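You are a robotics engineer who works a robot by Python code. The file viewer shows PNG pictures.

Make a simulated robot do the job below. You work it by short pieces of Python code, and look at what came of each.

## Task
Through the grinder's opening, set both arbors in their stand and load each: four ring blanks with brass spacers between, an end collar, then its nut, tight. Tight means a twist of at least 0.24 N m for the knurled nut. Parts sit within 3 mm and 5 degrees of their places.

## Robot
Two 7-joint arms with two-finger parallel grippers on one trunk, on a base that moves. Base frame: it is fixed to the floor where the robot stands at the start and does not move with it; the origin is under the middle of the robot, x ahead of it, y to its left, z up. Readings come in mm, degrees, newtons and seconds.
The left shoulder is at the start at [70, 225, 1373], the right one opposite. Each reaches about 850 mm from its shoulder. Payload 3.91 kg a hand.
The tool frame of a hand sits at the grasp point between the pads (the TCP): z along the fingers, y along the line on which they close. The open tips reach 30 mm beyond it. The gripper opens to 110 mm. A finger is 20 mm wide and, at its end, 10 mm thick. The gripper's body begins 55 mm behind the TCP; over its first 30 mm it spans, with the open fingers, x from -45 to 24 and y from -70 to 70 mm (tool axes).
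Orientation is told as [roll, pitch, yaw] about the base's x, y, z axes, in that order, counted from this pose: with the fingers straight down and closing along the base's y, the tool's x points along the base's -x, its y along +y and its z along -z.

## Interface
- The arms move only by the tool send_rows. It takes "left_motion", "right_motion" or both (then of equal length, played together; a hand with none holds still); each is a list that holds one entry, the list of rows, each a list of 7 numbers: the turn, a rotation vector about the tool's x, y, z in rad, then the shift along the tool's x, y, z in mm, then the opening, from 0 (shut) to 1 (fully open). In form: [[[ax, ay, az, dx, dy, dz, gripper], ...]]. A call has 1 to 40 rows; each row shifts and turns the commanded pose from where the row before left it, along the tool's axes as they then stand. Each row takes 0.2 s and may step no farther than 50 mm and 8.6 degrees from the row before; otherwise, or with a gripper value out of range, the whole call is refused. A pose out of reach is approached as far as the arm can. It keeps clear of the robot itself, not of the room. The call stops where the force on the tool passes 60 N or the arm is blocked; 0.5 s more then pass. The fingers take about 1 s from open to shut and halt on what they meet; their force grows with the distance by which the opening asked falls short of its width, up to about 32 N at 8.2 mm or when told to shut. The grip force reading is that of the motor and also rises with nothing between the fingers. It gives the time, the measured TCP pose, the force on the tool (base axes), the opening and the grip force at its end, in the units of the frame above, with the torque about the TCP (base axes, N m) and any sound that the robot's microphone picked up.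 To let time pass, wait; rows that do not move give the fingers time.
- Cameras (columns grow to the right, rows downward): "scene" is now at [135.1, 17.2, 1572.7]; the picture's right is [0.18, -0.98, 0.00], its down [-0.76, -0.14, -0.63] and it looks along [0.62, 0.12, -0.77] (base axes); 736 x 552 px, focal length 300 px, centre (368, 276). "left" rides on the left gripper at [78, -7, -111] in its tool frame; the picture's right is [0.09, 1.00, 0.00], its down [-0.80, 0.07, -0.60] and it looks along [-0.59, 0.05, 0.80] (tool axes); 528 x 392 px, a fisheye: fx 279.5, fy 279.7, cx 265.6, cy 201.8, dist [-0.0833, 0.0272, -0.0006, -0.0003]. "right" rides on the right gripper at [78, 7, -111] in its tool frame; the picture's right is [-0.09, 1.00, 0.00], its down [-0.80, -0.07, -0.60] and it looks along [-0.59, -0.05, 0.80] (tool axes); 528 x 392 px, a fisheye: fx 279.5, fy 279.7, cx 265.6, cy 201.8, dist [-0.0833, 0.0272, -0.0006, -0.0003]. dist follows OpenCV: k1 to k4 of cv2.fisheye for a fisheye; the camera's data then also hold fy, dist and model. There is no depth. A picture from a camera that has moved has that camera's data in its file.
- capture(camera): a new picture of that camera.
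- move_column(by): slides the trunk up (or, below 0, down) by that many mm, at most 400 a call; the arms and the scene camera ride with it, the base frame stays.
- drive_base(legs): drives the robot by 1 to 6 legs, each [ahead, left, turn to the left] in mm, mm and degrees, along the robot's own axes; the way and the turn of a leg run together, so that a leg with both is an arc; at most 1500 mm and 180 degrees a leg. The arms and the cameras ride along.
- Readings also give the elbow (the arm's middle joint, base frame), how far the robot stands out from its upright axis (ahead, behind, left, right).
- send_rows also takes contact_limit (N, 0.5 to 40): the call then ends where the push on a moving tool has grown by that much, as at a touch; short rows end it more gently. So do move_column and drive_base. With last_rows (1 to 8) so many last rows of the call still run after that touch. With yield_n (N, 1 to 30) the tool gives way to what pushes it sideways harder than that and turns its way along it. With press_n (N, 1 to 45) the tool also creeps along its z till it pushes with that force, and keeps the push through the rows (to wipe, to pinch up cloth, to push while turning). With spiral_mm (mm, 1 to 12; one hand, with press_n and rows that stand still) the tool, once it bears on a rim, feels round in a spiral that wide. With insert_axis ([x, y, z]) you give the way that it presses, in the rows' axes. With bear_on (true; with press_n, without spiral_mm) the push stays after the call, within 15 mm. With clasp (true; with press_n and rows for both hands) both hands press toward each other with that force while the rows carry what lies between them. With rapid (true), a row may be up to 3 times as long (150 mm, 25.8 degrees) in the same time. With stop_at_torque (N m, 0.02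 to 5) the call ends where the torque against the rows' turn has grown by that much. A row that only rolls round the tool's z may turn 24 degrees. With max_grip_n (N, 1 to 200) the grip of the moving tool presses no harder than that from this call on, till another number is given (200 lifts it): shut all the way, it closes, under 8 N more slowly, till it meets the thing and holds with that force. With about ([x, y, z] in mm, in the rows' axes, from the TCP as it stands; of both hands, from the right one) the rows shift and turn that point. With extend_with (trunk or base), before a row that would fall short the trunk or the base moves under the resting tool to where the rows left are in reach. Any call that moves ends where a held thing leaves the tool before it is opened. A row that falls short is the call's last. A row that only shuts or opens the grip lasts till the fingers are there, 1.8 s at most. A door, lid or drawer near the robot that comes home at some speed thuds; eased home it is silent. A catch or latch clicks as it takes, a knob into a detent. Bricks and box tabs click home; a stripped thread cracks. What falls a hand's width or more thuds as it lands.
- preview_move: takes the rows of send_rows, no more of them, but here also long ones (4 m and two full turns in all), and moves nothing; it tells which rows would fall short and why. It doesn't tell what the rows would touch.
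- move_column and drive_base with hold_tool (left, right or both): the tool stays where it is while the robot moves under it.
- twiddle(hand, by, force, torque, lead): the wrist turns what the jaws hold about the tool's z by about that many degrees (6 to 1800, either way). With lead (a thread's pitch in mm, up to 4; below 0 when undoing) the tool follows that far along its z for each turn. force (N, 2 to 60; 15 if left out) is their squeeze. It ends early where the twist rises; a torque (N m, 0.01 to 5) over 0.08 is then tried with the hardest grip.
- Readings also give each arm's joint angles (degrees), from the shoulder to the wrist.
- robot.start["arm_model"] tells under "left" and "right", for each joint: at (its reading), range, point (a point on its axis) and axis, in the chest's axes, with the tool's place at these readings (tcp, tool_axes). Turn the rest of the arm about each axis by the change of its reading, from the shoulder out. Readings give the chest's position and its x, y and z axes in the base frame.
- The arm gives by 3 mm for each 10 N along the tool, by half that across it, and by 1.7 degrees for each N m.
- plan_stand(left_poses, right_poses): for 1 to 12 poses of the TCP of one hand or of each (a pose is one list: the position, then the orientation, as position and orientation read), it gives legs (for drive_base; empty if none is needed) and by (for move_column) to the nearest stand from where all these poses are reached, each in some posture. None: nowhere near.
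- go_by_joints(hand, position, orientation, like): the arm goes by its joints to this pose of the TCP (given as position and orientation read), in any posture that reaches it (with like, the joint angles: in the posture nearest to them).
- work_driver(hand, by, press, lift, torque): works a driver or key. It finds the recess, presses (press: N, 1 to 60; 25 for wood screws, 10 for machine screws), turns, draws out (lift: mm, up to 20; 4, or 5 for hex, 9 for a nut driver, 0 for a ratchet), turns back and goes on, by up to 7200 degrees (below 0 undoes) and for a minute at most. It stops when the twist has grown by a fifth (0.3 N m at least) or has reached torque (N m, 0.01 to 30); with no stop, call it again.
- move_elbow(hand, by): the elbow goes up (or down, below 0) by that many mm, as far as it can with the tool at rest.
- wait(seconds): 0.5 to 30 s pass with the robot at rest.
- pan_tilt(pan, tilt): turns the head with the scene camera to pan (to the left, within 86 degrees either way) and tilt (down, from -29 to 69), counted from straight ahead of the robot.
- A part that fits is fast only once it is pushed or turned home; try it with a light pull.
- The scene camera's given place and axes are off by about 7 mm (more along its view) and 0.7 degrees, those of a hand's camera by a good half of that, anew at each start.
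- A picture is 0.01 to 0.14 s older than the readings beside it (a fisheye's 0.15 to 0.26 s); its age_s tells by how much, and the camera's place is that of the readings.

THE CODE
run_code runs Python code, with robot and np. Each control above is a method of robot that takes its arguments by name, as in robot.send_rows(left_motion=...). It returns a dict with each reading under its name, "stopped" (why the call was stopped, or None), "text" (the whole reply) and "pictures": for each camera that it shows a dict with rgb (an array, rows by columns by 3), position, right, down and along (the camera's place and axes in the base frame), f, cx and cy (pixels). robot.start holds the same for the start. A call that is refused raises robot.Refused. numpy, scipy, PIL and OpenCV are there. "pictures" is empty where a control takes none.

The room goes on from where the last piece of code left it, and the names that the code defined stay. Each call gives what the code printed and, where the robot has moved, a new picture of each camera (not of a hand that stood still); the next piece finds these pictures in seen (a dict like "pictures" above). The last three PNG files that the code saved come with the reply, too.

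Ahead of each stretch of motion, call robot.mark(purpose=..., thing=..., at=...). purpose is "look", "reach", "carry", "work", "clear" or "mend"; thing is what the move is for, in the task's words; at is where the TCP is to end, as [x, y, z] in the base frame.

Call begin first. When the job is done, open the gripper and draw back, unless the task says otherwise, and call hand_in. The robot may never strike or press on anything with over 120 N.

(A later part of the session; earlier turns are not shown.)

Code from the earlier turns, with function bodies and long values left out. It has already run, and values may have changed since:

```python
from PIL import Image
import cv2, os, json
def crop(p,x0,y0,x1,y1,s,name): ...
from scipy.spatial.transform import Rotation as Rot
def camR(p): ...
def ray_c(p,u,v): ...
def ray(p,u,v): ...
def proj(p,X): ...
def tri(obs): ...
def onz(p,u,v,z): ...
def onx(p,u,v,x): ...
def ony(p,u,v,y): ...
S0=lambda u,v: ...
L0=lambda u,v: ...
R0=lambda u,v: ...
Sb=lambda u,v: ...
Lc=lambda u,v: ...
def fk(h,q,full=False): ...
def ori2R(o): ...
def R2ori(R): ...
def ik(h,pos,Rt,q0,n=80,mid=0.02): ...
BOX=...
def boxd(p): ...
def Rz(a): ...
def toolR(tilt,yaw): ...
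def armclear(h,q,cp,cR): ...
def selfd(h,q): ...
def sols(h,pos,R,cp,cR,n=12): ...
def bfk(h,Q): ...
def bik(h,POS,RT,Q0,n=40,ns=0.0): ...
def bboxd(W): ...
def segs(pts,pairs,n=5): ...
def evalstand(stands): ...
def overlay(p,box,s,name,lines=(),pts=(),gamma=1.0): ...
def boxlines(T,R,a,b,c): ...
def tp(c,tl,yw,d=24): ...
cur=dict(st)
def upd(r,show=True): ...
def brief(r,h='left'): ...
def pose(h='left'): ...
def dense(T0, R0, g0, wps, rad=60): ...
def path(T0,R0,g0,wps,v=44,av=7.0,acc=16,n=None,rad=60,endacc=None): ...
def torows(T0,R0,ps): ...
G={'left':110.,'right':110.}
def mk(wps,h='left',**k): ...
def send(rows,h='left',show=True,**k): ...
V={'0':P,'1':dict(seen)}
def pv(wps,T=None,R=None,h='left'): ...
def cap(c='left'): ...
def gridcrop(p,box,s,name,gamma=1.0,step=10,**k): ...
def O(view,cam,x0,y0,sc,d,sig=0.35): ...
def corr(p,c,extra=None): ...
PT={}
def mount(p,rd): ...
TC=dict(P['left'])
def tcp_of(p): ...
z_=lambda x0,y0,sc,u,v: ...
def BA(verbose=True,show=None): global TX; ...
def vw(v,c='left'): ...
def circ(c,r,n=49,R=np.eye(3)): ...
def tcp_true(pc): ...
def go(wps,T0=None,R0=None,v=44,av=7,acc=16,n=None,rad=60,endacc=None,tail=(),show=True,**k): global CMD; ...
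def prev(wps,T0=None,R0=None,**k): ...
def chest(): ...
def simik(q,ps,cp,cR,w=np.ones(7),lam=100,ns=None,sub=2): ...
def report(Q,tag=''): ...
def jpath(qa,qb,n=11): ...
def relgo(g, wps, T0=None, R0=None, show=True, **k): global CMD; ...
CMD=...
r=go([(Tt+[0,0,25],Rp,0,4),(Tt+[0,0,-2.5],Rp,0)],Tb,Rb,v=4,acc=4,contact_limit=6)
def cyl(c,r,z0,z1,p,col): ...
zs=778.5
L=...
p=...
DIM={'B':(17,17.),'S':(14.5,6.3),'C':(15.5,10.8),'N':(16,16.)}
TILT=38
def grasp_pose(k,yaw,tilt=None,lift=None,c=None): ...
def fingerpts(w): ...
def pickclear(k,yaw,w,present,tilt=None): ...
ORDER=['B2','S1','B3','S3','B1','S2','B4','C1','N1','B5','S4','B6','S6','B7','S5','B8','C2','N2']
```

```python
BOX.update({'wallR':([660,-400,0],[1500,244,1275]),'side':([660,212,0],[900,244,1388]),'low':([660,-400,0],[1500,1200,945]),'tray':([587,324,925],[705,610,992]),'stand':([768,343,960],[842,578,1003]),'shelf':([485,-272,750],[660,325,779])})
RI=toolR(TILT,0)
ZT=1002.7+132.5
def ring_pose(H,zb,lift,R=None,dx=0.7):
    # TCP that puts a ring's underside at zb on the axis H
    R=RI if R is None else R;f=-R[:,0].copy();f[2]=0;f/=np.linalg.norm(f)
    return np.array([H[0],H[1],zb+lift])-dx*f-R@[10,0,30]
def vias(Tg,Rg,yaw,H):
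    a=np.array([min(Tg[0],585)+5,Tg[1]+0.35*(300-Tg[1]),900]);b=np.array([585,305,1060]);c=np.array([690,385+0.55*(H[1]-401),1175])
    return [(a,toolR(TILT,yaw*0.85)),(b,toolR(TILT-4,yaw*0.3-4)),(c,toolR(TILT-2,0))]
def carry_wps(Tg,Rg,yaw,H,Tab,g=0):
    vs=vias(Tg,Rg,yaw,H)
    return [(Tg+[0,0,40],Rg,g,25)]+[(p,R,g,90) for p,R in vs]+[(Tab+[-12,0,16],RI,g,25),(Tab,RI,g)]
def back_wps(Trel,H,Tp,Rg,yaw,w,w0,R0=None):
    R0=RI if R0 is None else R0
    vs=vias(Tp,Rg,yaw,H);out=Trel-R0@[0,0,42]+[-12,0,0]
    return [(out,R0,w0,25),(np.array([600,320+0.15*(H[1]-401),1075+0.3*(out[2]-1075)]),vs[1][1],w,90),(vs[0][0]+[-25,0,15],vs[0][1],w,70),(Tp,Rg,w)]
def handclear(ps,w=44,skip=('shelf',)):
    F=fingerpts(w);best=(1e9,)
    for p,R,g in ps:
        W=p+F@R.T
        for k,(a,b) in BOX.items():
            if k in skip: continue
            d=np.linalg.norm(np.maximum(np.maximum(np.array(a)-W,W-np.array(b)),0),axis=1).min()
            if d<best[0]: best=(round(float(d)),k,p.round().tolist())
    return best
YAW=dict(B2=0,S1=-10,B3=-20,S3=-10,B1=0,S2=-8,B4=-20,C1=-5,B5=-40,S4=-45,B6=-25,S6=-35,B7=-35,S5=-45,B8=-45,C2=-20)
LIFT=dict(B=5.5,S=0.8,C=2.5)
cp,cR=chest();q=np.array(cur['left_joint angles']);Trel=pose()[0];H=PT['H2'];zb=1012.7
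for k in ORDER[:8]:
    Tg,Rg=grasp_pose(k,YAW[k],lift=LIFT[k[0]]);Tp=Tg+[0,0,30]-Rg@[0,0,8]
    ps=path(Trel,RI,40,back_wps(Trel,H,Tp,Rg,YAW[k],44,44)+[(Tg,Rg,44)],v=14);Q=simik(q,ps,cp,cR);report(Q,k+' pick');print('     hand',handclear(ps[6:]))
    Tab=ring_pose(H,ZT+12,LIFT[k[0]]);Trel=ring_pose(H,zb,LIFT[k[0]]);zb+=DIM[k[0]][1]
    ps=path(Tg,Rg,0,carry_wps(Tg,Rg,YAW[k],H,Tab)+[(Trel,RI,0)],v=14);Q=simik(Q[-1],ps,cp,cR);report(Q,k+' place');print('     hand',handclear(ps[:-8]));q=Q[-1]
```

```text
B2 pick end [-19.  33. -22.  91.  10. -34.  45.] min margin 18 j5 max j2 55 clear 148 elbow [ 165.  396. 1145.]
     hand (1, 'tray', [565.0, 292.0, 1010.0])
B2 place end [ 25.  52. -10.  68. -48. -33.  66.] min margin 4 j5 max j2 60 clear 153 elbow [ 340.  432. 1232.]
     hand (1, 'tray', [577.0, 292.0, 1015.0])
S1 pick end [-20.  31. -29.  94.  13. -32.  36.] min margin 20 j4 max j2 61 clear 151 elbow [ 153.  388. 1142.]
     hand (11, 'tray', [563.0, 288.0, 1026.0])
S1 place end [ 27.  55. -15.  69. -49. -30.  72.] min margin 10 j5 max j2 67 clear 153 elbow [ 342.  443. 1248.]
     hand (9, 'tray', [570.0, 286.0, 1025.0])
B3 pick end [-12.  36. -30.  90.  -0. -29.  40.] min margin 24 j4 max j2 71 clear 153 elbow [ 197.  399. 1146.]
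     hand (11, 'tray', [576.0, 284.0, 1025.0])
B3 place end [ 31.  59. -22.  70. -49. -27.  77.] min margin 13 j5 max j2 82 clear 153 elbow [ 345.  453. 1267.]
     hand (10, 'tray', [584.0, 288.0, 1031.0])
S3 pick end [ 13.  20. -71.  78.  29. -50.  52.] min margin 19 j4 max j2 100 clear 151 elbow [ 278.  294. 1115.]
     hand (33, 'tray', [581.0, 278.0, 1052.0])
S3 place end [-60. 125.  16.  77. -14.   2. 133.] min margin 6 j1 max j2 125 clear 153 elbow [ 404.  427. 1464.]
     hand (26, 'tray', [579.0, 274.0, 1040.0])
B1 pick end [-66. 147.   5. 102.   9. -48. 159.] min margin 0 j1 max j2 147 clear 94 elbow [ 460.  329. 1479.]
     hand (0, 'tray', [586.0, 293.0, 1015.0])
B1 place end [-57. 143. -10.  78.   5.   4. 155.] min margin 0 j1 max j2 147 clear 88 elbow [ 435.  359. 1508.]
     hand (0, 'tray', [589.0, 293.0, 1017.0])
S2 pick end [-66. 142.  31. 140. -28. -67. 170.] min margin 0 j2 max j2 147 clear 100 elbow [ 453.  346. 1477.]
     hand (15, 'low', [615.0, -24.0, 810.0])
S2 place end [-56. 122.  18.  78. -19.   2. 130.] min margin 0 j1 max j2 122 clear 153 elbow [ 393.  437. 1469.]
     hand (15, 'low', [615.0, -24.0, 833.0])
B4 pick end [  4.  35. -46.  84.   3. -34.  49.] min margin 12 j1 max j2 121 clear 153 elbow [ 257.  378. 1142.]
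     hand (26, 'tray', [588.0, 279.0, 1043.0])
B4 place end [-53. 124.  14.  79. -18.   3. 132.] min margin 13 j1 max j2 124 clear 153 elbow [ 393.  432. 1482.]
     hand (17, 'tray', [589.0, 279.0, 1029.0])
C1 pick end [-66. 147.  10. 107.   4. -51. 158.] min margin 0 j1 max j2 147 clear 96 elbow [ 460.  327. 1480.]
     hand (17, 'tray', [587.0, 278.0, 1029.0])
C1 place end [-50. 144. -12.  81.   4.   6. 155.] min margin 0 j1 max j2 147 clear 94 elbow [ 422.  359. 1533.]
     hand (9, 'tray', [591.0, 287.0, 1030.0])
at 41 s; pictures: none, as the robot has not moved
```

```python
def vias(Tg,yaw,H,dx=0,dy=0):
    a=np.array([min(Tg[0],575),Tg[1]+0.35*(250-Tg[1]),905]);b=np.array([570+dx,255+dy,1050]);c=np.array([645+dx,355+0.3*(H[1]-401)+dy,1135])
    return [(a,toolR(TILT,yaw*0.85)),(b,toolR(TILT-3,yaw*0.4-6)),(c,toolR(TILT-2,yaw*0.15-4))]
def carry_wps(Tg,Rg,yaw,H,Tab,g=0,dx=0,dy=0,R1=None):
    R1=RI if R1 is None else R1
    vs=vias(Tg,yaw,H,dx,dy)
    return [(Tg+[0,0,40],Rg,g,25)]+[(p,R,g,80) for p,R in vs]+[(Tab+[-22,-3,20],R1,g,30),(Tab,R1,g)]
def back_wps(Trel,H,Tp,Rg,yaw,w,w0,R0=None,dx=0,dy=0,dz=0):
    R0=RI if R0 is None else R0
    vs=vias(Tp,yaw,H,dx,dy);out=Trel-R0@[0,0,40]+[-18,0,0]
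    return [(out,R0,w0,25),(vs[2][0]+[0,0,dz],vs[2][1],w,80),(vs[1][0],vs[1][1],w,80),(vs[0][0],vs[0][1],w,80),(Tp,Rg,w)]
def simseq(seq,H,q,Trel,zb=1012.7,verbose=True,**kb):
  for k in seq:
    Tg,Rg=grasp_pose(k,YAW[k],lift=LIFT[k[0]]);Tp=Tg+[0,0,30]-Rg@[0,0,8]
    ps=path(Trel,RI,40,back_wps(Trel,H,Tp,Rg,YAW[k],44,44,**kb)+[(Tg,Rg,44)],v=14);Q=simik(q,ps,cp,cR)
    if verbose: report(Q,k+' pick');print('     hand',handclear(ps[6:-8]))
    Tab=ring_pose(H,ZT+12,LIFT[k[0]]);Trel=ring_pose(H,zb,LIFT[k[0]]);zb+=DIM[k[0]][1]
    ps=path(Tg,Rg,0,carry_wps(Tg,Rg,YAW[k],H,Tab)+[(Trel,RI,0)],v=14);Q=simik(Q[-1],ps,cp,cR);q=Q[-1]
    if verbose: report(Q,k+' place');print('     hand',handclear(ps[8:-8]))
  return q
simseq(ORDER[:8],PT['H2'],np.array(cur['left_joint angles']),pose()[0])
```

```text
B2 pick end [-17.  36. -26.  91.  11. -35.  49.] min margin 11 j5 max j2 57 clear 155 elbow [ 177.  406. 1152.]
     hand (34, 'tray', [574.0, 263.0, 1039.0])
B2 place end [ 25.  52. -10.  68. -48. -33.  67.] min margin 7 j5 max j2 60 clear 149 elbow [ 340.  433. 1233.]
     hand (34, 'tray', [575.0, 264.0, 1039.0])
S1 pick end [-18.  34. -33.  94.  15. -33.  40.] min margin 17 j5 max j2 63 clear 157 elbow [ 166.  398. 1147.]
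     hand (39, 'tray', [573.0, 263.0, 1047.0])
S1 place end [ 28.  56. -16.  69. -49. -30.  72.] min margin 11 j5 max j2 68 clear 150 elbow [ 343.  443. 1250.]
     hand (40, 'tray', [575.0, 265.0, 1049.0])
B3 pick end [-11.  37. -32.  90.   0. -29.  42.] min margin 22 j4 max j2 74 clear 157 elbow [ 203.  403. 1149.]
     hand (40, 'tray', [577.0, 261.0, 1045.0])
B3 place end [ 31.  60. -22.  70. -49. -27.  78.] min margin 14 j5 max j2 83 clear 151 elbow [ 345.  453. 1268.]
     hand (40, 'tray', [579.0, 263.0, 1047.0])
S3 pick end [ 16.  21. -75.  78.  27. -51.  57.] min margin 19 j4 max j2 104 clear 157 elbow [ 292.  297. 1120.]
     hand (41, 'side', [604.0, 301.0, 1089.0])
S3 place end [-61. 123.  19.  77. -16.   1. 131.] min margin 5 j1 max j2 123 clear 150 elbow [ 401.  432. 1460.]
     hand (41, 'side', [605.0, 302.0, 1090.0])
B1 pick end [  1.  44. -42.  83.   4. -36.  66.] min margin 7 j1 max j2 122 clear 136 elbow [ 255.  416. 1168.]
     hand (34, 'tray', [578.0, 262.0, 1036.0])
B1 place end [-58. 124.  17.  78. -17.   2. 131.] min margin 8 j1 max j2 124 clear 136 elbow [ 399.  432. 1468.]
     hand (34, 'tray', [578.0, 262.0, 1036.0])
S2 pick end [ 24.  15. -65.  63.  12. -46.  63.] min margin 10 j1 max j2 122 clear 156 elbow [ 326.  258. 1128.]
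     hand (41, 'side', [609.0, 307.0, 1094.0])
S2 place end [-61. 118.  28.  78. -25.   0. 124.] min margin 5 j1 max j2 118 clear 150 elbow [ 384.  450. 1451.]
     hand (41, 'side', [607.0, 304.0, 1091.0])
B4 pick end [  3.  35. -45.  84.   3. -34.  48.] min margin 8 j1 max j2 116 clear 157 elbow [ 253.  376. 1140.]
     hand (42, 'side', [610.0, 308.0, 1095.0])
B4 place end [-59. 116.  30.  78. -27.  -0. 122.] min margin 7 j1 max j2 116 clear 151 elbow [ 380.  454. 1452.]
     hand (42, 'side', [606.0, 304.0, 1091.0])
C1 pick end [  6.  36. -47.  80.   6. -38.  60.] min margin 9 j1 max j2 115 clear 156 elbow [ 267.  381. 1147.]
     hand (40, 'tray', [580.0, 258.0, 1041.0])
C1 place end [-57. 116.  29.  79. -29.   0. 122.] min margin 9 j1 max j2 116 clear 150 elbow [ 376.  456. 1457.]
     hand (40, 'tray', [583.0, 265.0, 1051.0])
at 41 s; pictures: none, as the robot has not moved
```

```python
q0=np.array(cur['left_joint angles'])
for kb in (dict(),dict(dx=-30),dict(dy=30),dict(dz=50),dict(dy=-20),dict(dz=50,dx=-30)):
    print(kb,simseq(['B2','S1'],PT['H2'],q0,pose()[0],verbose=False,**kb).round())
```

```text
{} [ 28.  56. -16.  69. -49. -30.  72.]
{'dx': -30} [ 25.  51.  -6.  68. -50. -35.  65.]
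{'dy': 30} [ 24.  49.  -3.  68. -51. -37.  63.]
{'dz': 50} [ 26.  54. -11.  69. -50. -32.  69.]
{'dy': -20} [-66. 123.  23.  74. -15.   0. 130.]
{'dz': 50, 'dx': -30} [ 24.  49.  -2.  68. -51. -37.  63.]
at 41 s; pictures: none, as the robot has not moved
```

```python
from scipy.ndimage import map_coordinates, gaussian_filter
def lab(p): return gaussian_filter(cv2.cvtColor(p['rgb'],cv2.COLOR_RGB2LAB).astype(float)*[.5,1.5,1.5],(.6,.6,0))
def samp(I,uv): return np.stack([map_coordinates(I[...,c],[uv[...,1],uv[...,0]],order=1,mode='nearest') for c in range(3)],-1)
def fitring(p,c,r,span=100,rng=4,free_r=False,skip=None):
    I=lab(p);c=np.array(c,float);d=c[:2]-p['position'][:2];a0=np.arctan2(d[1],d[0]);a=a0+np.radians(np.linspace(-span,span,41))
    if skip is not None: a=a[skip(np.degrees(a-a0))]
    U=np.stack([np.cos(a),np.sin(a),0*a],1)
    def score(x,y,r):
        X=c+[x,y,0]+r*U;uv=proj(p,X);t=proj(p,X+.1*np.stack([-U[:,1],U[:,0],0*a],1))-uv;t/=np.linalg.norm(t,axis=1)[:,None];n=np.stack([t[:,1],-t[:,0]],1)
        return np.sqrt(np.linalg.norm(samp(I,uv+n*.8)-samp(I,uv-n*.8),axis=1)).mean()
    g=np.arange(-rng,rng+.01,.5);S=np.array([[score(x,y,r) for y in g] for x in g]);i,j=np.unravel_index(S.argmax(),S.shape)
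    from scipy.optimize import minimize
    x0=np.array([g[i],g[j],r])
    if free_r: o=minimize(lambda v:-score(*v),x0,method='Nelder-Mead',options=dict(initial_simplex=x0+np.vstack([np.zeros(3),.3*np.eye(3)]),xatol=.02,fatol=1e-3)).x
    else: o=np.r_[minimize(lambda v:-score(*v,r),x0[:2],method='Nelder-Mead',options=dict(initial_simplex=x0[:2]+np.vstack([np.zeros(2),.3*np.eye(2)]),xatol=.02,fatol=1e-3)).x,r]
    return c+[o[0],o[1],0],o[2]
for v in ('1','3','4','9'):
    for k in ('B2','B3','B4','S1','C1','C2'):
        uv=proj(vw(v),PT[k])[0]
        if uv[1]<20 or (v=='9' and k=='C2'): continue
        c1,r1=fitring(vw(v),PT[k],DIM[k[0]][0],free_r=True);c2,_=fitring(vw(v),PT[k],DIM[k[0]][0]-.2);print(v,k,(c1-PT[k])[:2],round(r1,2),(c2-PT[k])[:2])
```

```text
1 B2 [ 1.62 -0.3 ] 16.31 [ 1.11 -0.32]
1 B3 [ 1.76 -1.  ] 16.44 [ 1.38 -0.71]
1 B4 [ 1.37 -0.45] 16.5 [ 1.09 -0.28]
1 S1 [ 1.18 -0.95] 13.6 [ 0.46 -0.5 ]
1 C1 [ 2.36 -1.17] 15.45 [ 2.52 -1.3 ]
1 C2 [ 0.66 -1.27] 15.79 [ 1.11 -1.78]
3 B2 [ 1.43 -0.37] 16.51 [ 1.07 -0.23]
3 B3 [ 1.96 -0.82] 16.56 [ 1.62 -0.63]
3 B4 [-0.94  0.87] 16.47 [-1.22  1.12]
3 S1 [ 1.27 -0.91] 13.67 [ 0.59 -0.33]
3 C1 [ 2.92 -1.25] 15.35 [ 2.99 -1.26]
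3 C2 [ 1.25 -1.43] 15.67 [ 1.52 -1.92]
4 B2 [ 1.06 -0.63] 16.69 [ 0.91 -0.57]
4 B3 [ 1.63 -1.27] 16.75 [ 1.61 -1.24]
4 B4 [-0.75  0.54] 16.64 [-0.84  0.63]
4 S1 [ 1.26 -1.63] 13.68 [ 0.71 -1.04]
4 C1 [ 3.58 -2.24] 15.13 [ 3.26 -2.1 ]
4 C2 [ 1.19 -2.59] 15.68 [ 1.44 -2.97]
9 B2 [ 0.13 -0.2 ] 16.56 [-0.11 -0.1 ]
9 B3 [ 0.12 -0.73] 16.46 [-0.14 -0.4 ]
9 B4 [ 0.43 -0.35] 16.49 [0.15 0.01]
9 C1 [ 0.31 -0.57] 15.65 [ 0.61 -0.9 ]
at 41 s; pictures: none, as the robot has not moved
```

```python
RAD={'B':16.5,'S':13.7,'C':15.5,'N':16}
for k in ('B2','B3','S1','C1','C2','N1'):
    O_=[]
    for v in ('0','1','3','4','9','10'):
        uv=proj(vw(v),PT[k])[0]
        if uv[1]<(35 if v=='10' else 20) or uv[0]<(10 if v in('0','1','3') else 25): continue
        c,_=fitring(vw(v),PT[k]+[0,0,.7],RAD[k[0]]);O_.append((vw(v),*proj(vw(v),c)[0]))
    X,e=tri(O_);print(k,X,X-PT[k],e)
```

```text
B2 [555.74 229.8  797.16] [-0.14  0.    0.78] [0.2, 0.4, 0.2, 0.2, 0.4, 0.4]
B3 [560.4  159.4  797.35] [-0.12 -0.08  0.98] [0.4, 0.4, 0.5, 0.2, 0.6, 0.6]
S1 [517.22 166.47 786.31] [ 0.7  -0.8   0.41] [0.1, 0.1, 0.3, 0.3]
C1 [618.96 156.78 790.9 ] [ 0.57 -0.45  0.76] [0.4, 0.3, 0.4, 0.4, 0.7, 0.6]
C2 [522.13  87.63 791.02] [ 0.21 -0.68  0.85] [0.1, 0.1, 0.3, 0.3]
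N1 [595.11  26.28 796.43] [ 1.04 -0.32  0.58] [0.2, 0.1, 0.4, 0.3]
at 41 s; pictures: none, as the robot has not moved
```

```python
DIM={'B':(16.5,17.7),'S':(13.7,6.9),'C':(15.5,11.5),'N':(16,16.9)}
LOC={k:np.array([PT[k][0]+(0 if k[0]=='B' else .4),PT[k][1]-(0 if k[0]=='B' else .4),779.5+DIM[k[0]][1]]) for k in ORDER}
_gp=grasp_pose
def grasp_pose(k,yaw,tilt=None,lift=None,c=None): return _gp(k,yaw,tilt,lift,LOC[k] if c is None else c)
def meanR(Rs,w): return Rot.from_matrix(np.array(Rs)).mean(weights=w).as_matrix()
def look(tag,wp=(.25,.3,.45),wr=(.4,.3,.3)):
    # picture at rest; blend commanded, read and picture pose; return the camera at the blended pose
    global CMD
    raw=cap();V[tag]={'left':raw};Tp_,Rp_=tcp_of(raw);Tr,Rr=pose()
    print('   look',tag,'read-cmd',Tr-CMD[0],'pic-cmd',Tp_-CMD[0])
    CMD=(wp[0]*CMD[0]+wp[1]*Tr+wp[2]*Tp_,meanR([CMD[1],Rr,Rp_],wr));return camat(raw,*CMD)
def camat(raw,T,R):
    tc=corr(TC,'left');q=dict(raw);q['position']=T+R@tc['position'];q['right'],q['down'],q['along']=(R@camR(tc)).T;return q
OPEN={'B':45,'S':39,'C':43,'N':44}
JOB={}
def to_pick(k,H,zb,Hfrom=None,w0=None,w=None,run=True,q2=50):
    global cp,cR
    cp,cR=chest();w=w or OPEN[k[0]];Hfrom=H if Hfrom is None else Hfrom;lift=LIFT[k[0]]
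    Trel,Rrel=CMD;w0=w0 or cur['left_width']+9
    Tg,Rg=grasp_pose(k,YAW[k],lift=lift);Tp=Tg+[0,0,{'B':22,'S':16,'C':20}[k[0]]]-Rg@[0,0,6]
    Tab=ring_pose(H,ZT+12,lift);Tl=ring_pose(H,zb,lift);best=None
    for s_ in (0,12,24,36,50):
        wps=back_wps(Trel,Hfrom,Tp,Rg,YAW[k],w,w0,R0=Rrel,dx=-.7*s_,dy=.5*s_)
        ps=path(Trel,Rrel,w0,wps+[(Tg,Rg,w)],v=14)+path(Tg,Rg,0,carry_wps(Tg,Rg,YAW[k],H,Tab)+[(Tl,RI,0)],v=14)
        Q=simik(cur['left_joint angles'],ps,cp,cR);e=abs(Q[-1,1]-q2)+.03*s_
        if best is None or e<best[0]: best=(e,s_,wps,Q,ps)
    e,s_,wps,Q,ps=best;report(Q,'%s s=%d'%(k,s_));hc=handclear(path(Trel,Rrel,w0,wps,v=14)[5:],w);print('   hand',hc)
    g=G['left'];G['left']=w0;ok=prev(wps+[(Tg,Rg,w)],acc=12);G['left']=g
    JOB.update(k=k,H=H,zb=zb,lift=lift,w=w)
    if not(run and ok and hc[0]>12): print('NOT RUN');return
    robot.mark(purpose='reach',thing=NAME[k[0]],at=Tg.round(1).tolist())
    r=relgo(w0,wps,acc=12,endacc=9)
    pick_look()
NAME={'B':'ring blank','S':'brass spacer','C':'end collar','N':'knurled nut'}
def pick_look(name='a.png'):
    k=JOB['k'];p=look(k+'pre');c,_=fitring(p,LOC[k],DIM[k[0]][0]);JOB['c']=c;print('   fit',k,c,'shift',c-LOC[k])
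    u,v=proj(p,c)[0].astype(int);b=c.copy();b[2]=779.5
    overlay(p,(u-90,max(0,v-45),u+90,max(0,v-45)+120),5,name,[(circ(c,DIM[k[0]][0]),'red'),(circ(c,8.2),'red'),(circ(b,DIM[k[0]][0]),'lime')],gamma=.8)
Tq,Rq=tcp_of(V['12']['left']);CMD=((Tq+pose()[0])/2-[0,0,.3],meanR([Rq,pose()[1],CMD[1]],[1,1,1]))
robot.mark(purpose='clear',thing='second arbor',at=[750,400,1100])
to_pick('B2',PT['H2'],1012.7,w0=28,w=42)
```

```text
B2 s=24 end [ 24.  50.  -6.  67. -48. -35.  64.] min margin 3 j5 max j2 58 clear 149 elbow [ 339.  426. 1224.]
   hand (30, 'tray', [559.0, 273.0, 1037.0])
17 every row is in reach
t 45.6 stop None | pos [540.5, 229.1, 840.1] ori [0.6, -37.9, -0.2] F [0.3, 0.3, -0.2] M [0.03, -0.01, -0.03] w 42.2 gf 0.0
   q [-20.5, 37.3, -23.3, 97.9, 10.8, -38.8, 47.5] elbow [166.0, 413.8, 1158.6] chest [70.2, 25.6, 1394.5]
   >> left joints allow a turn about the tool's z of: [300.0, -120.0]
   err vs cmd [-0.4  -0.7  -1.43] [0.47 0.1  0.17]
   look B2pre read-cmd [-0.4  -0.7  -1.43] pic-cmd [ 0.78  0.43 -0.65]
   fit B2 [550.84 227.45 797.2 ] shift [-5.04 -2.35  0.  ]
at 46 s; pictures: scene, left, a.png
```

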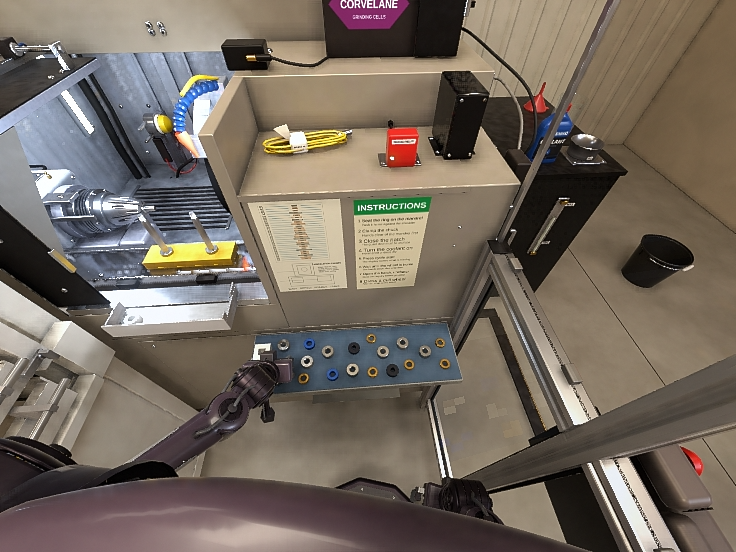

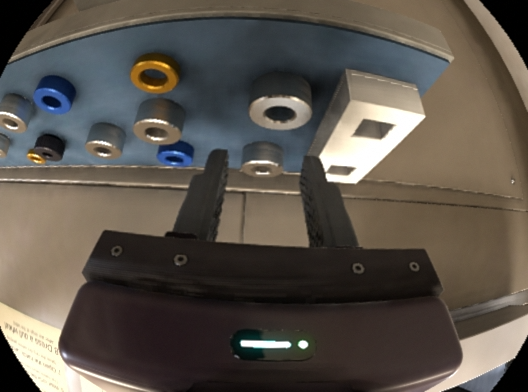

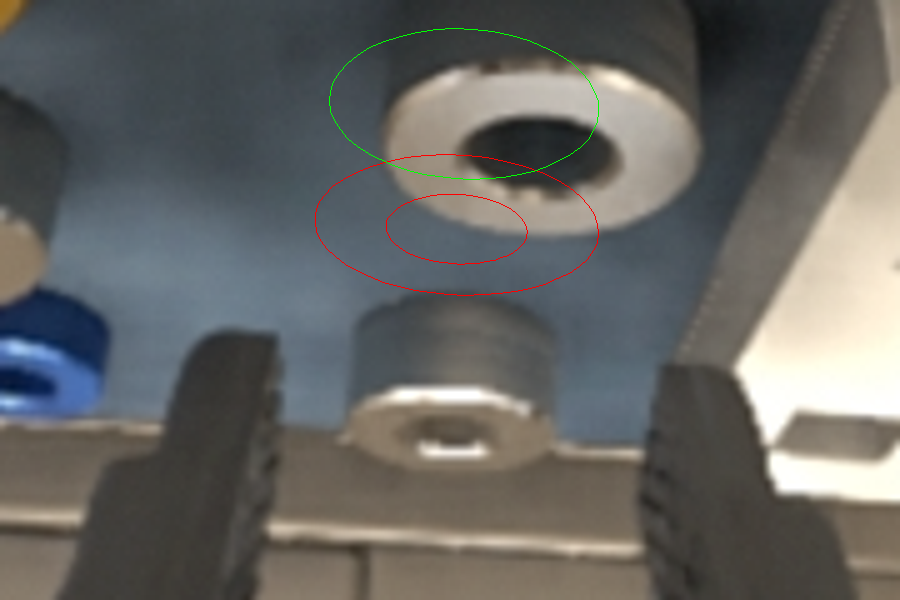

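```python
p=camat(cap(),*CMD)
L=[(circ(LOC[k],DIM[k[0]][0]),'red') for k in LOC]+[(np.linspace(PT['hFR'],PT['hFL'],5),'lime')]
overlay(p,(0,30,460,220),3.2,'a.png',L,gamma=.8)
print(CMD[0],LOC['B2'],p['position'],seen['left']['position'])
im1=overlay(V['5']['scene'],(235,320,400,400),6,None);im2=overlay(seen['scene'],(235,320,400,400),6,None)
im=Image.new('RGB',(990,960));im.paste(im1,(0,0));im.paste(im2,(0,480));im.save('b.png')
```

```text
[541.13 229.78 840.8 ] [555.88 229.8  797.2 ] [409.56 222.78 878.76] [411.9 223.1 880.4]
at 46 s; pictures: a.png, b.png
```

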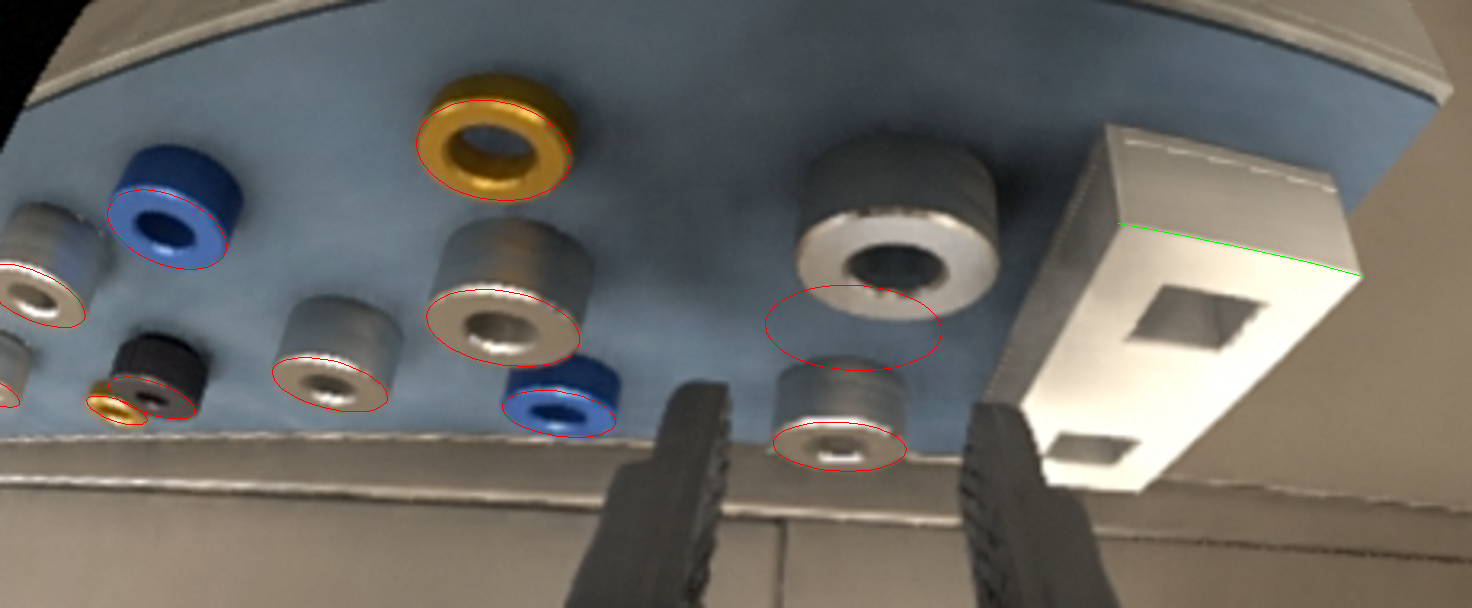

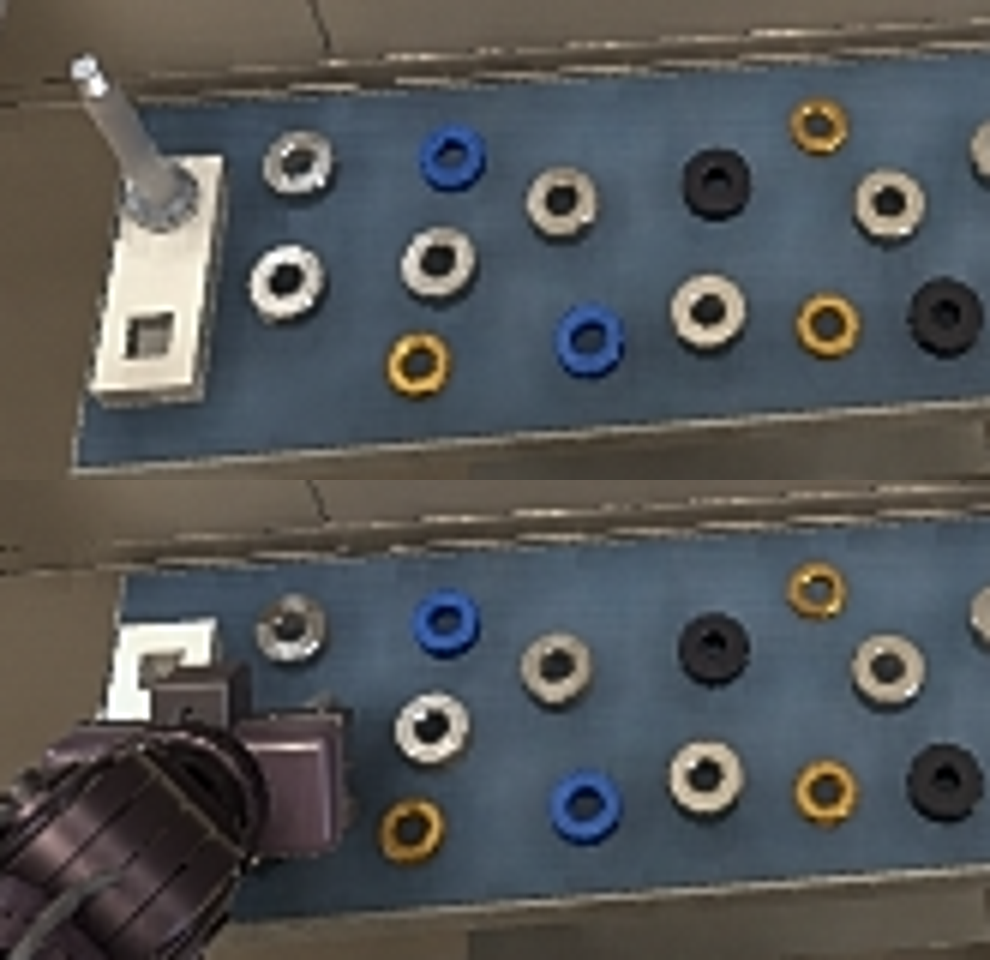

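```python
fs=sorted(f for f in os.listdir('pics') if f.endswith('scene.png'));print(fs[-6:])
im=Image.new('RGB',(1500,960))
for i,f in enumerate(fs[-6:]): im.paste(Image.open('pics/'+f).crop((240,325,340,395)).resize((500,350),Image.BICUBIC),(500*(i%3),350*(i//3)))
im.crop((0,0,1500,700)).save('b.png')
g=onz(p,897/3.2-.5,30+268/3.2-.5,797.2);c,r_=fitring(p,g,16.5,free_r=True);print(g,c,r_,c-LOC['B2'])
b=c.copy();b[2]=779.5
overlay(p,(200,55,380,175),6,'a.png',[(circ(c,16.5),'red'),(circ(c,8.2),'red'),(circ(b,16.5),'lime')],gamma=.8)
print(r['text'] if 'sound' in r['text'] else 'no sound line', cur['text'])
```

```text
['039_scene.png', '042_scene.png', '046_scene.png', '052_scene.png', '055_scene.png', '059_scene.png']
[532.8  235.29 797.2 ] [533.93 235.33 797.2 ] 16.351894560945205 [-21.96   5.54   0.  ]
no sound line clock: 45.6
left_position: [540.5, 229.1, 840.1]
left_orientation: [0.6, -37.9, -0.2]
left_force: [0.3, 0.3, -0.2]
left_ft_torque: [0.03, -0.01, -0.03]
left_width: 42.2
left_finger_force: 0.0
left_joint angles: [-20.5, 37.3, -23.3, 97.9, 10.8, -38.8, 47.5]
left_elbow: [166.0, 413.8, 1158.6]
right_position: [221.8, -165.4, 697.6]
right_orientation: [5.1, 0.2, -17.3]
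right_force: [0.2, 0.8, 0.0]
right_ft_torque: [-0.01, 0.0, 0.03]
right_width: 110.2
right_finger_force: 0.0
right_joint angles: [-31.6, -1.0, -8.2, 82.5, 0.0, -50.7, 10.0]
right_elbow: [-52.0, -168.0, 1128.5]
left joints allow a turn about the tool's z of: [300.0, -120.0]
trunk travel left (down, up): [-889.0, 51.0]
robot x, y, heading: [68.9, 25.6, -13.8]
stands out: [443.0, 265.0, 480.0, 280.0]
chest position: [70.2, 25.6, 1394.5]
chest axes: [[0.9709, -0.2394, -0.0012], [0.2394, 0.9709, -0.0009], [0.0014, 0.0005, 1.0]]
head pan, tilt: [10.6, 50.6]
at 46 s; pictures: b.png, a.png
```

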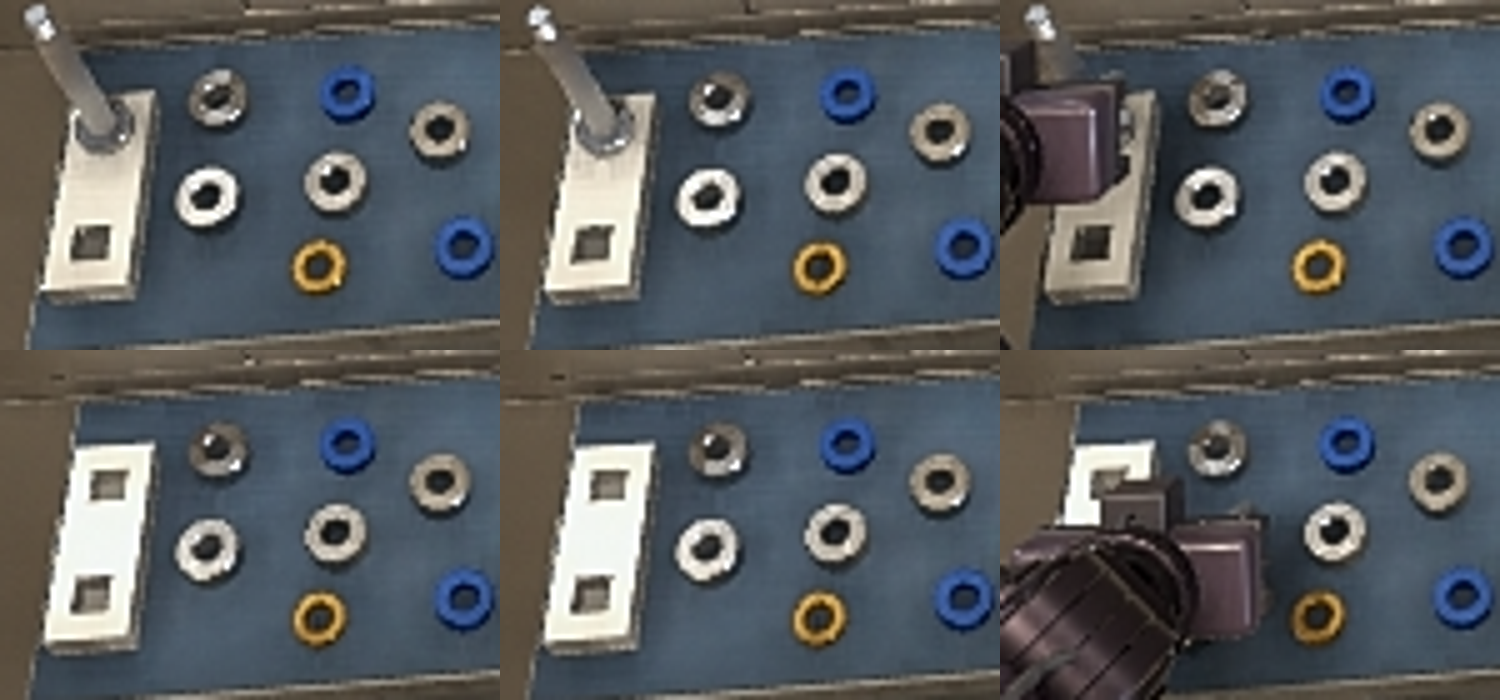

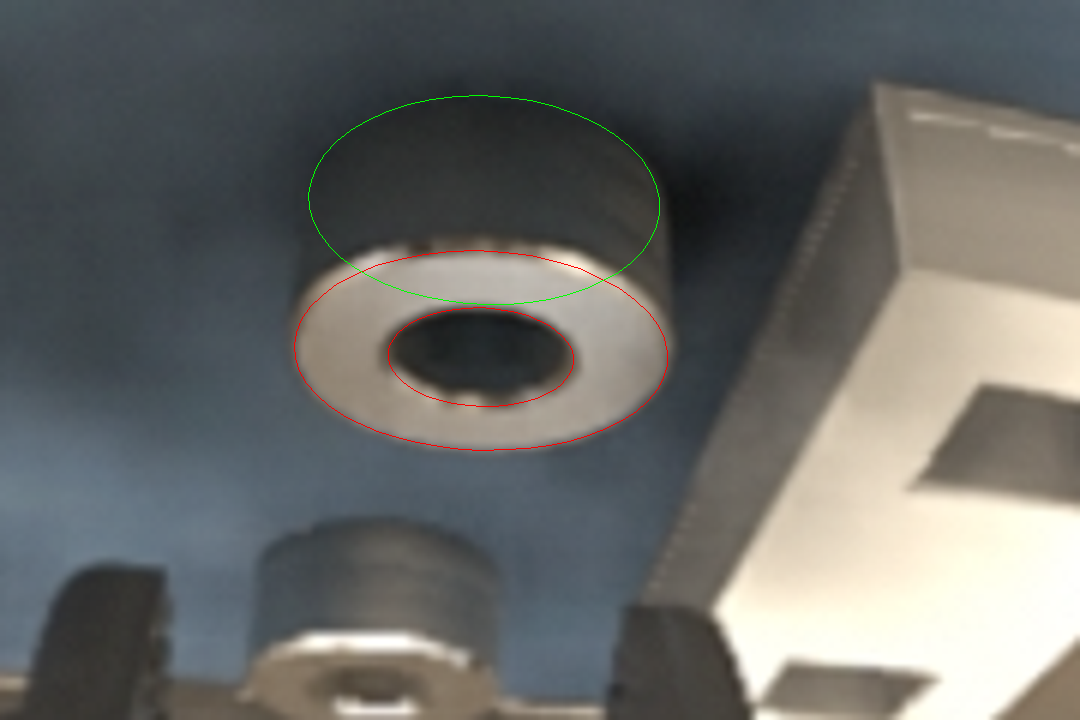

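```python
LOC['B2']=np.array([533.6,235.3,797.2])
def pickclear(k,yaw,w,present,tilt=None,lift=None):
    T,R=grasp_pose(k,yaw,tilt,LIFT[k[0]] if lift is None else lift);W=T+fingerpts(w)@R.T;best=[(660-W[:,0].max(),'wall'),(W[:,1].min()+295,'fence')]
    a=np.array([507,265,770]);b=np.array([618,311,802.5]);best.append((np.linalg.norm(np.maximum(np.maximum(a-W,W-b),0),axis=1).min(),'holder'))
    for o in present:
        if o==k: continue
        dr=np.maximum(np.linalg.norm(W[:,:2]-LOC[o][:2],axis=1)-DIM[o[0]][0],0);dz=np.maximum(W[:,2]-LOC[o][2],0);best.append((np.hypot(dr,dz).min(),o))
    return min(best)
for k in ('B2','B1'): print(k,' '.join('%d:%.0f%s'%(y,*pickclear(k,y,42,ORDER)) for y in (70,50,10,0,-10,-40,-50,-60,-70,-80)))
k='B1';JOB.update(k=k);Tg,Rg=grasp_pose(k,0,lift=5.5);Tp=Tg+[0,0,22]-Rg@[0,0,6]
robot.mark(purpose='reach',thing='ring blank',at=Tg.round(1).tolist())
r=go([((CMD[0]+Tp)/2+[0,0,5],Rg,42),(Tp,Rg,42)],v=25,acc=9)
pick_look()
```

```text
B2 70:5holder 50:0holder 10:0holder 0:0holder -10:0holder -40:0holder -50:0holder -60:2holder -70:3holder -80:7holder
B1 70:-2wall 50:3holder 10:2holder 0:2holder -10:1holder -40:5holder -50:9holder -60:7wall -70:-2wall -80:-9wall
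t 47.2 stop None | pos [601.1, 231.7, 840.7] ori [-0.1, -37.7, 0.1] F [-0.8, 0.1, 0.4] M [-0.02, 0.01, 0.02] w 42.2 gf 0.1
   q [-11.2, 34.2, -20.5, 89.8, 1.9, -38.6, 48.7] elbow [199.2, 392.5, 1142.9] chest [70.6, 25.7, 1394.5]
   >> left joints allow a turn about the tool's z of: [310.0, -120.0]
   err vs cmd [-0.12  0.91 -0.83] [-0.08  0.3   0.04]
   look B1pre read-cmd [-0.12  0.91 -0.83] pic-cmd [-1.25  0.48 -1.57]
   fit B1 [617.76 230.72 797.2 ] shift [ 1.56 -0.07  0.  ]
at 47 s; pictures: scene, left, a.png
```

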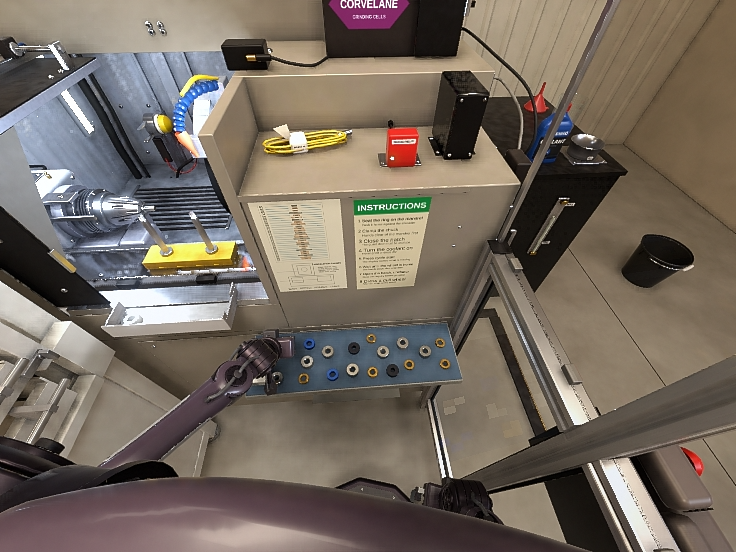

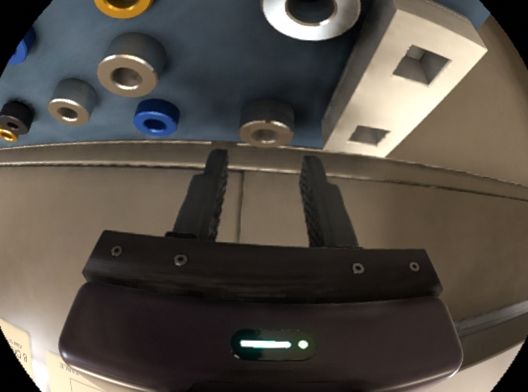

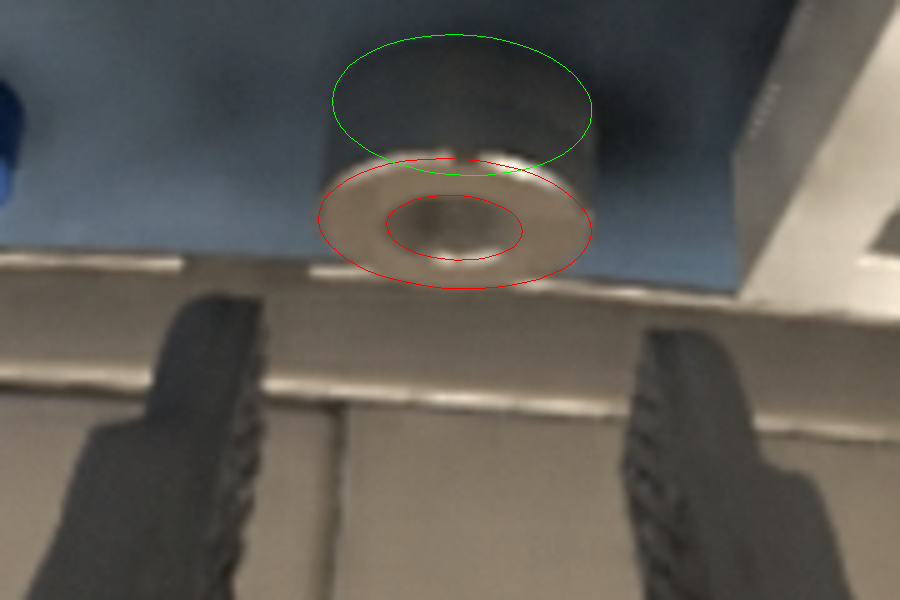

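```python
def grasp(k=None,yaw=None,half=True):
    k=JOB['k'];yaw=YAW[k];f=Rz(yaw)@[1,0,0];d=JOB['c']-LOC[k]
    c=JOB['c']-(0.5*f*(d@f) if half and np.linalg.norm(d)<3 else 0);c[2]=LOC[k][2]
    Tg,Rg=grasp_pose(k,yaw,lift=JOB['lift'],c=c);JOB.update(Tg=Tg,Rg=Rg,cg=c)
    robot.mark(purpose='reach',thing=NAME[k[0]],at=Tg.round(1).tolist())
    r=go([(Tg+[0,0,12],Rg,JOB['w'],6),(Tg,Rg,JOB['w'])],v=12,acc=7,endacc=5,tail=(0,))
    p=look(k+'grip');JOB['pg']=p
    ok=abs(cur['left_width']-2*DIM[k[0]][0])<2.5 and not r['stopped'];print('   grip ok',ok);return ok
def inhand(p,c,name,extra=(),box=(195,105,335,215),sc=7,k=None):
    k=k or JOB['k'];b=c-[0,0,DIM[k[0]][1]]
    overlay(p,box,sc,name,[(circ(c,DIM[k[0]][0]),'red'),(circ(c,8.2),'red'),(circ(b,DIM[k[0]][0]),'lime')]+list(extra),gamma=.8)
TIP={}
def tiplines(H,p):
    return cyl(H,7.8,1012.7,1115.7,p,'cyan')+cyl(H,5.9,1120,ZT,p,'cyan')+[(circ([H[0],H[1],ZT],5.2),'cyan')]
def carry():
    k=JOB['k'];H=JOB['H'];Tg,Rg=CMD
    JOB['ct']=Rg.T@(JOB['cg']-Tg);JOB['at']=Rg.T@[0,0,1]   # ring top centre and axis in the tool
    Tab=np.array([H[0],H[1],ZT+9+DIM[k[0]][1]])-RI@JOB['ct']
    wps=carry_wps(Tg,JOB['Rg'],YAW[k],H,Tab)
    hc=handclear(path(*CMD,0,wps,v=14)[7:],36);print('   hand',hc)
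    if not prev(wps+[(Tab-[0,0,ZT+9-JOB['zb']],RI,0)],acc=10) or hc[0]<12: print('NOT RUN');return
    robot.mark(purpose='carry',thing=NAME[k[0]]+' to the arbor',at=(Tab-[0,0,ZT+9-JOB['zb']]).round(1).tolist())
    r=go(wps,acc=10,endacc=7)
    p=look(k+'above');JOB['pa']=p
    inhand(p,CMD[0]+CMD[1]@JOB['ct'],'b.png',tiplines(H,p),box=(195,85,335,205))
if grasp():
    inhand(JOB['pg'],JOB['cg'],'a.png');carry()
```

```text
t 49.6 stop None | pos [605.6, 229.8, 815.5] ori [0.0, -38.1, -0.1] F [0.1, 0.6, 0.0] M [-0.02, -0.02, 0.0] w 32.7 gf 31.3
   q [-8.5, 32.0, -22.6, 83.4, 3.6, -35.0, 47.1] elbow [206.4, 381.0, 1133.4] chest [70.6, 25.6, 1394.5]
   >> left joints allow a turn about the tool's z of: [310.0, -120.0]
   err vs cmd [-0.09 -0.92  0.7 ] [-0.  -0.1 -0.1]
   look B1grip read-cmd [-0.09 -0.92  0.7 ] pic-cmd [-0.17 -0.26  1.47]
   grip ok True
   hand (36, 'tray', [575.0, 242.0, 942.0])
20 every row is in reach
t 53.7 stop None | pos [793.7, 399.6, 1179.6] ori [0.0, -37.9, -0.1] F [0.1, 0.7, -1.2] M [-0.04, 0.03, -0.02] w 32.6 gf 31.9
   q [38.8, 58.6, -10.1, 73.8, -69.6, -35.8, 82.0] elbow [362.5, 446.0, 1283.1] chest [70.7, 27.5, 1393.3]
   >> left joints allow a turn about the tool's z of: [270.0, -350.0]
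   err vs cmd [-0.48 -0.95 -0.78] [ 0.   0.1 -0.1]
   look B1above read-cmd [-0.48 -0.95 -0.78] pic-cmd [0.72 1.23 0.65]
at 54 s; pictures: scene, left, a.png, b.png
```

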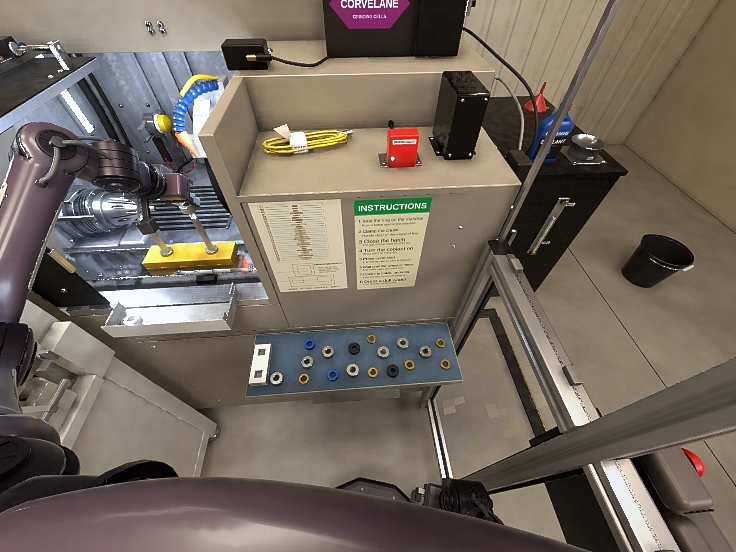

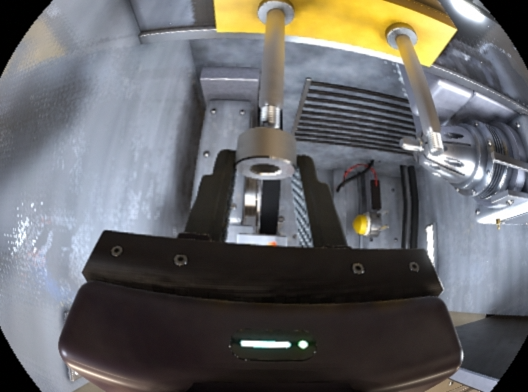

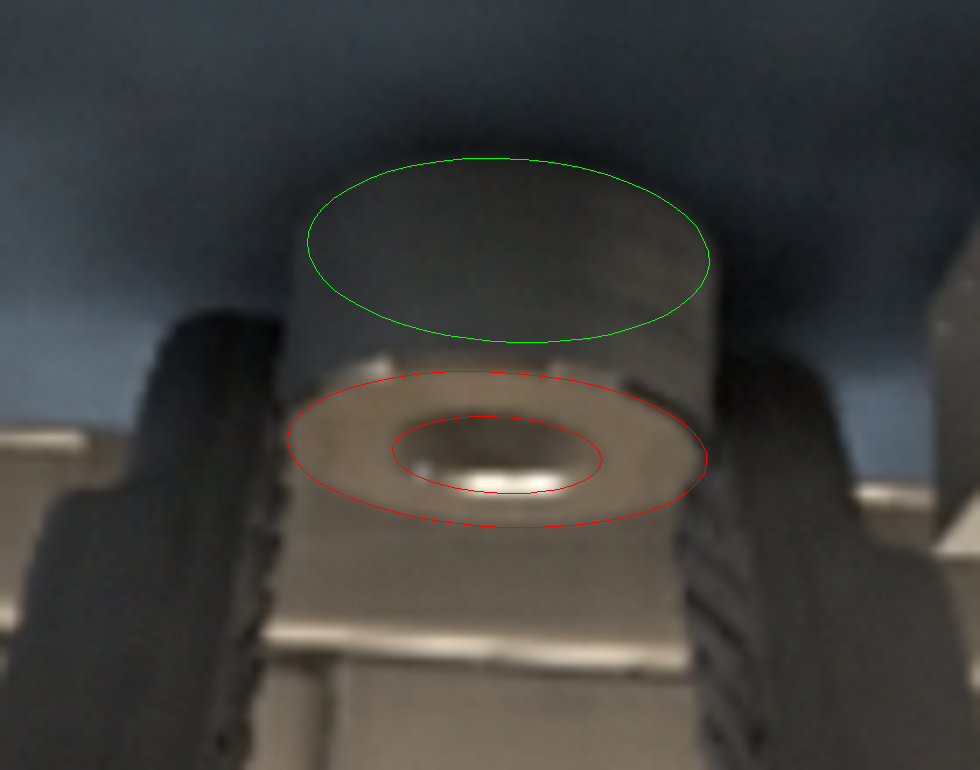

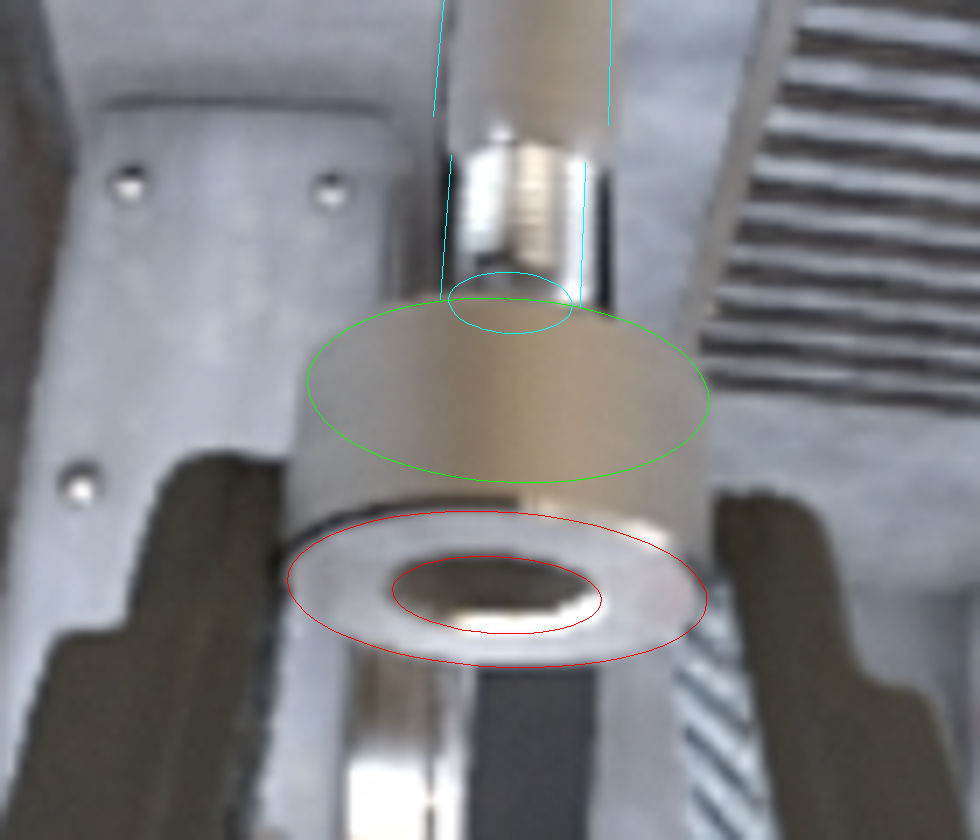

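```python
def insert(dy=0,dx=0,zend=None,limit=7,v=5,gap=0.3):
    global CMD
    k=JOB['k'];H=JOB['H'];h=DIM[k[0]][1]
    CMD=(CMD[0]-[dx,dy,0],CMD[1])   # the picture shows the arbor dx,dy from where it was expected
    zend=JOB['zb']+gap if zend is None else zend
    f=lambda zb:np.array([H[0],H[1],zb+h])-RI@JOB['ct']
    robot.mark(purpose='carry',thing=NAME[k[0]]+' down the arbor',at=f(zend).round(1).tolist())
    r=go([(f(ZT+4),RI,0,2),(f(zend),RI,0)],v=v,acc=4,contact_limit=limit)
    p=look(k+'down');JOB['pd']=p;c=CMD[0]+CMD[1]@JOB['ct'];print('   ring top',c,'underside',c[2]-h,'aim',zend)
    inhand(p,c,'a.png',box=(195,85,335,215))
    return r
r=insert(dy=1.0)
```

```text
t 59.7 stop None | pos [794.7, 401.2, 1048.5] ori [-0.1, -38.2, 0.1] F [0.3, 0.0, 1.6] M [0.01, -0.04, 0.03] w 32.6 gf 31.8
   q [25.8, 54.9, -14.1, 68.9, -47.4, -30.0, 70.7] elbow [338.5, 439.7, 1242.4] chest [70.2, 27.4, 1393.4]
   >> left joints allow a turn about the tool's z of: [270.0, -340.0]
   err vs cmd [ 0.52  0.65 -0.68] [-0.08 -0.2   0.04]
   look B1down read-cmd [ 0.52  0.65 -0.68] pic-cmd [ 0.83  0.4  -1.17]
   ring top [ 806.13  401.3  1029.99] underside 1012.2943704198874 aim 1013.0
at 60 s; pictures: scene, left, a.png
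```

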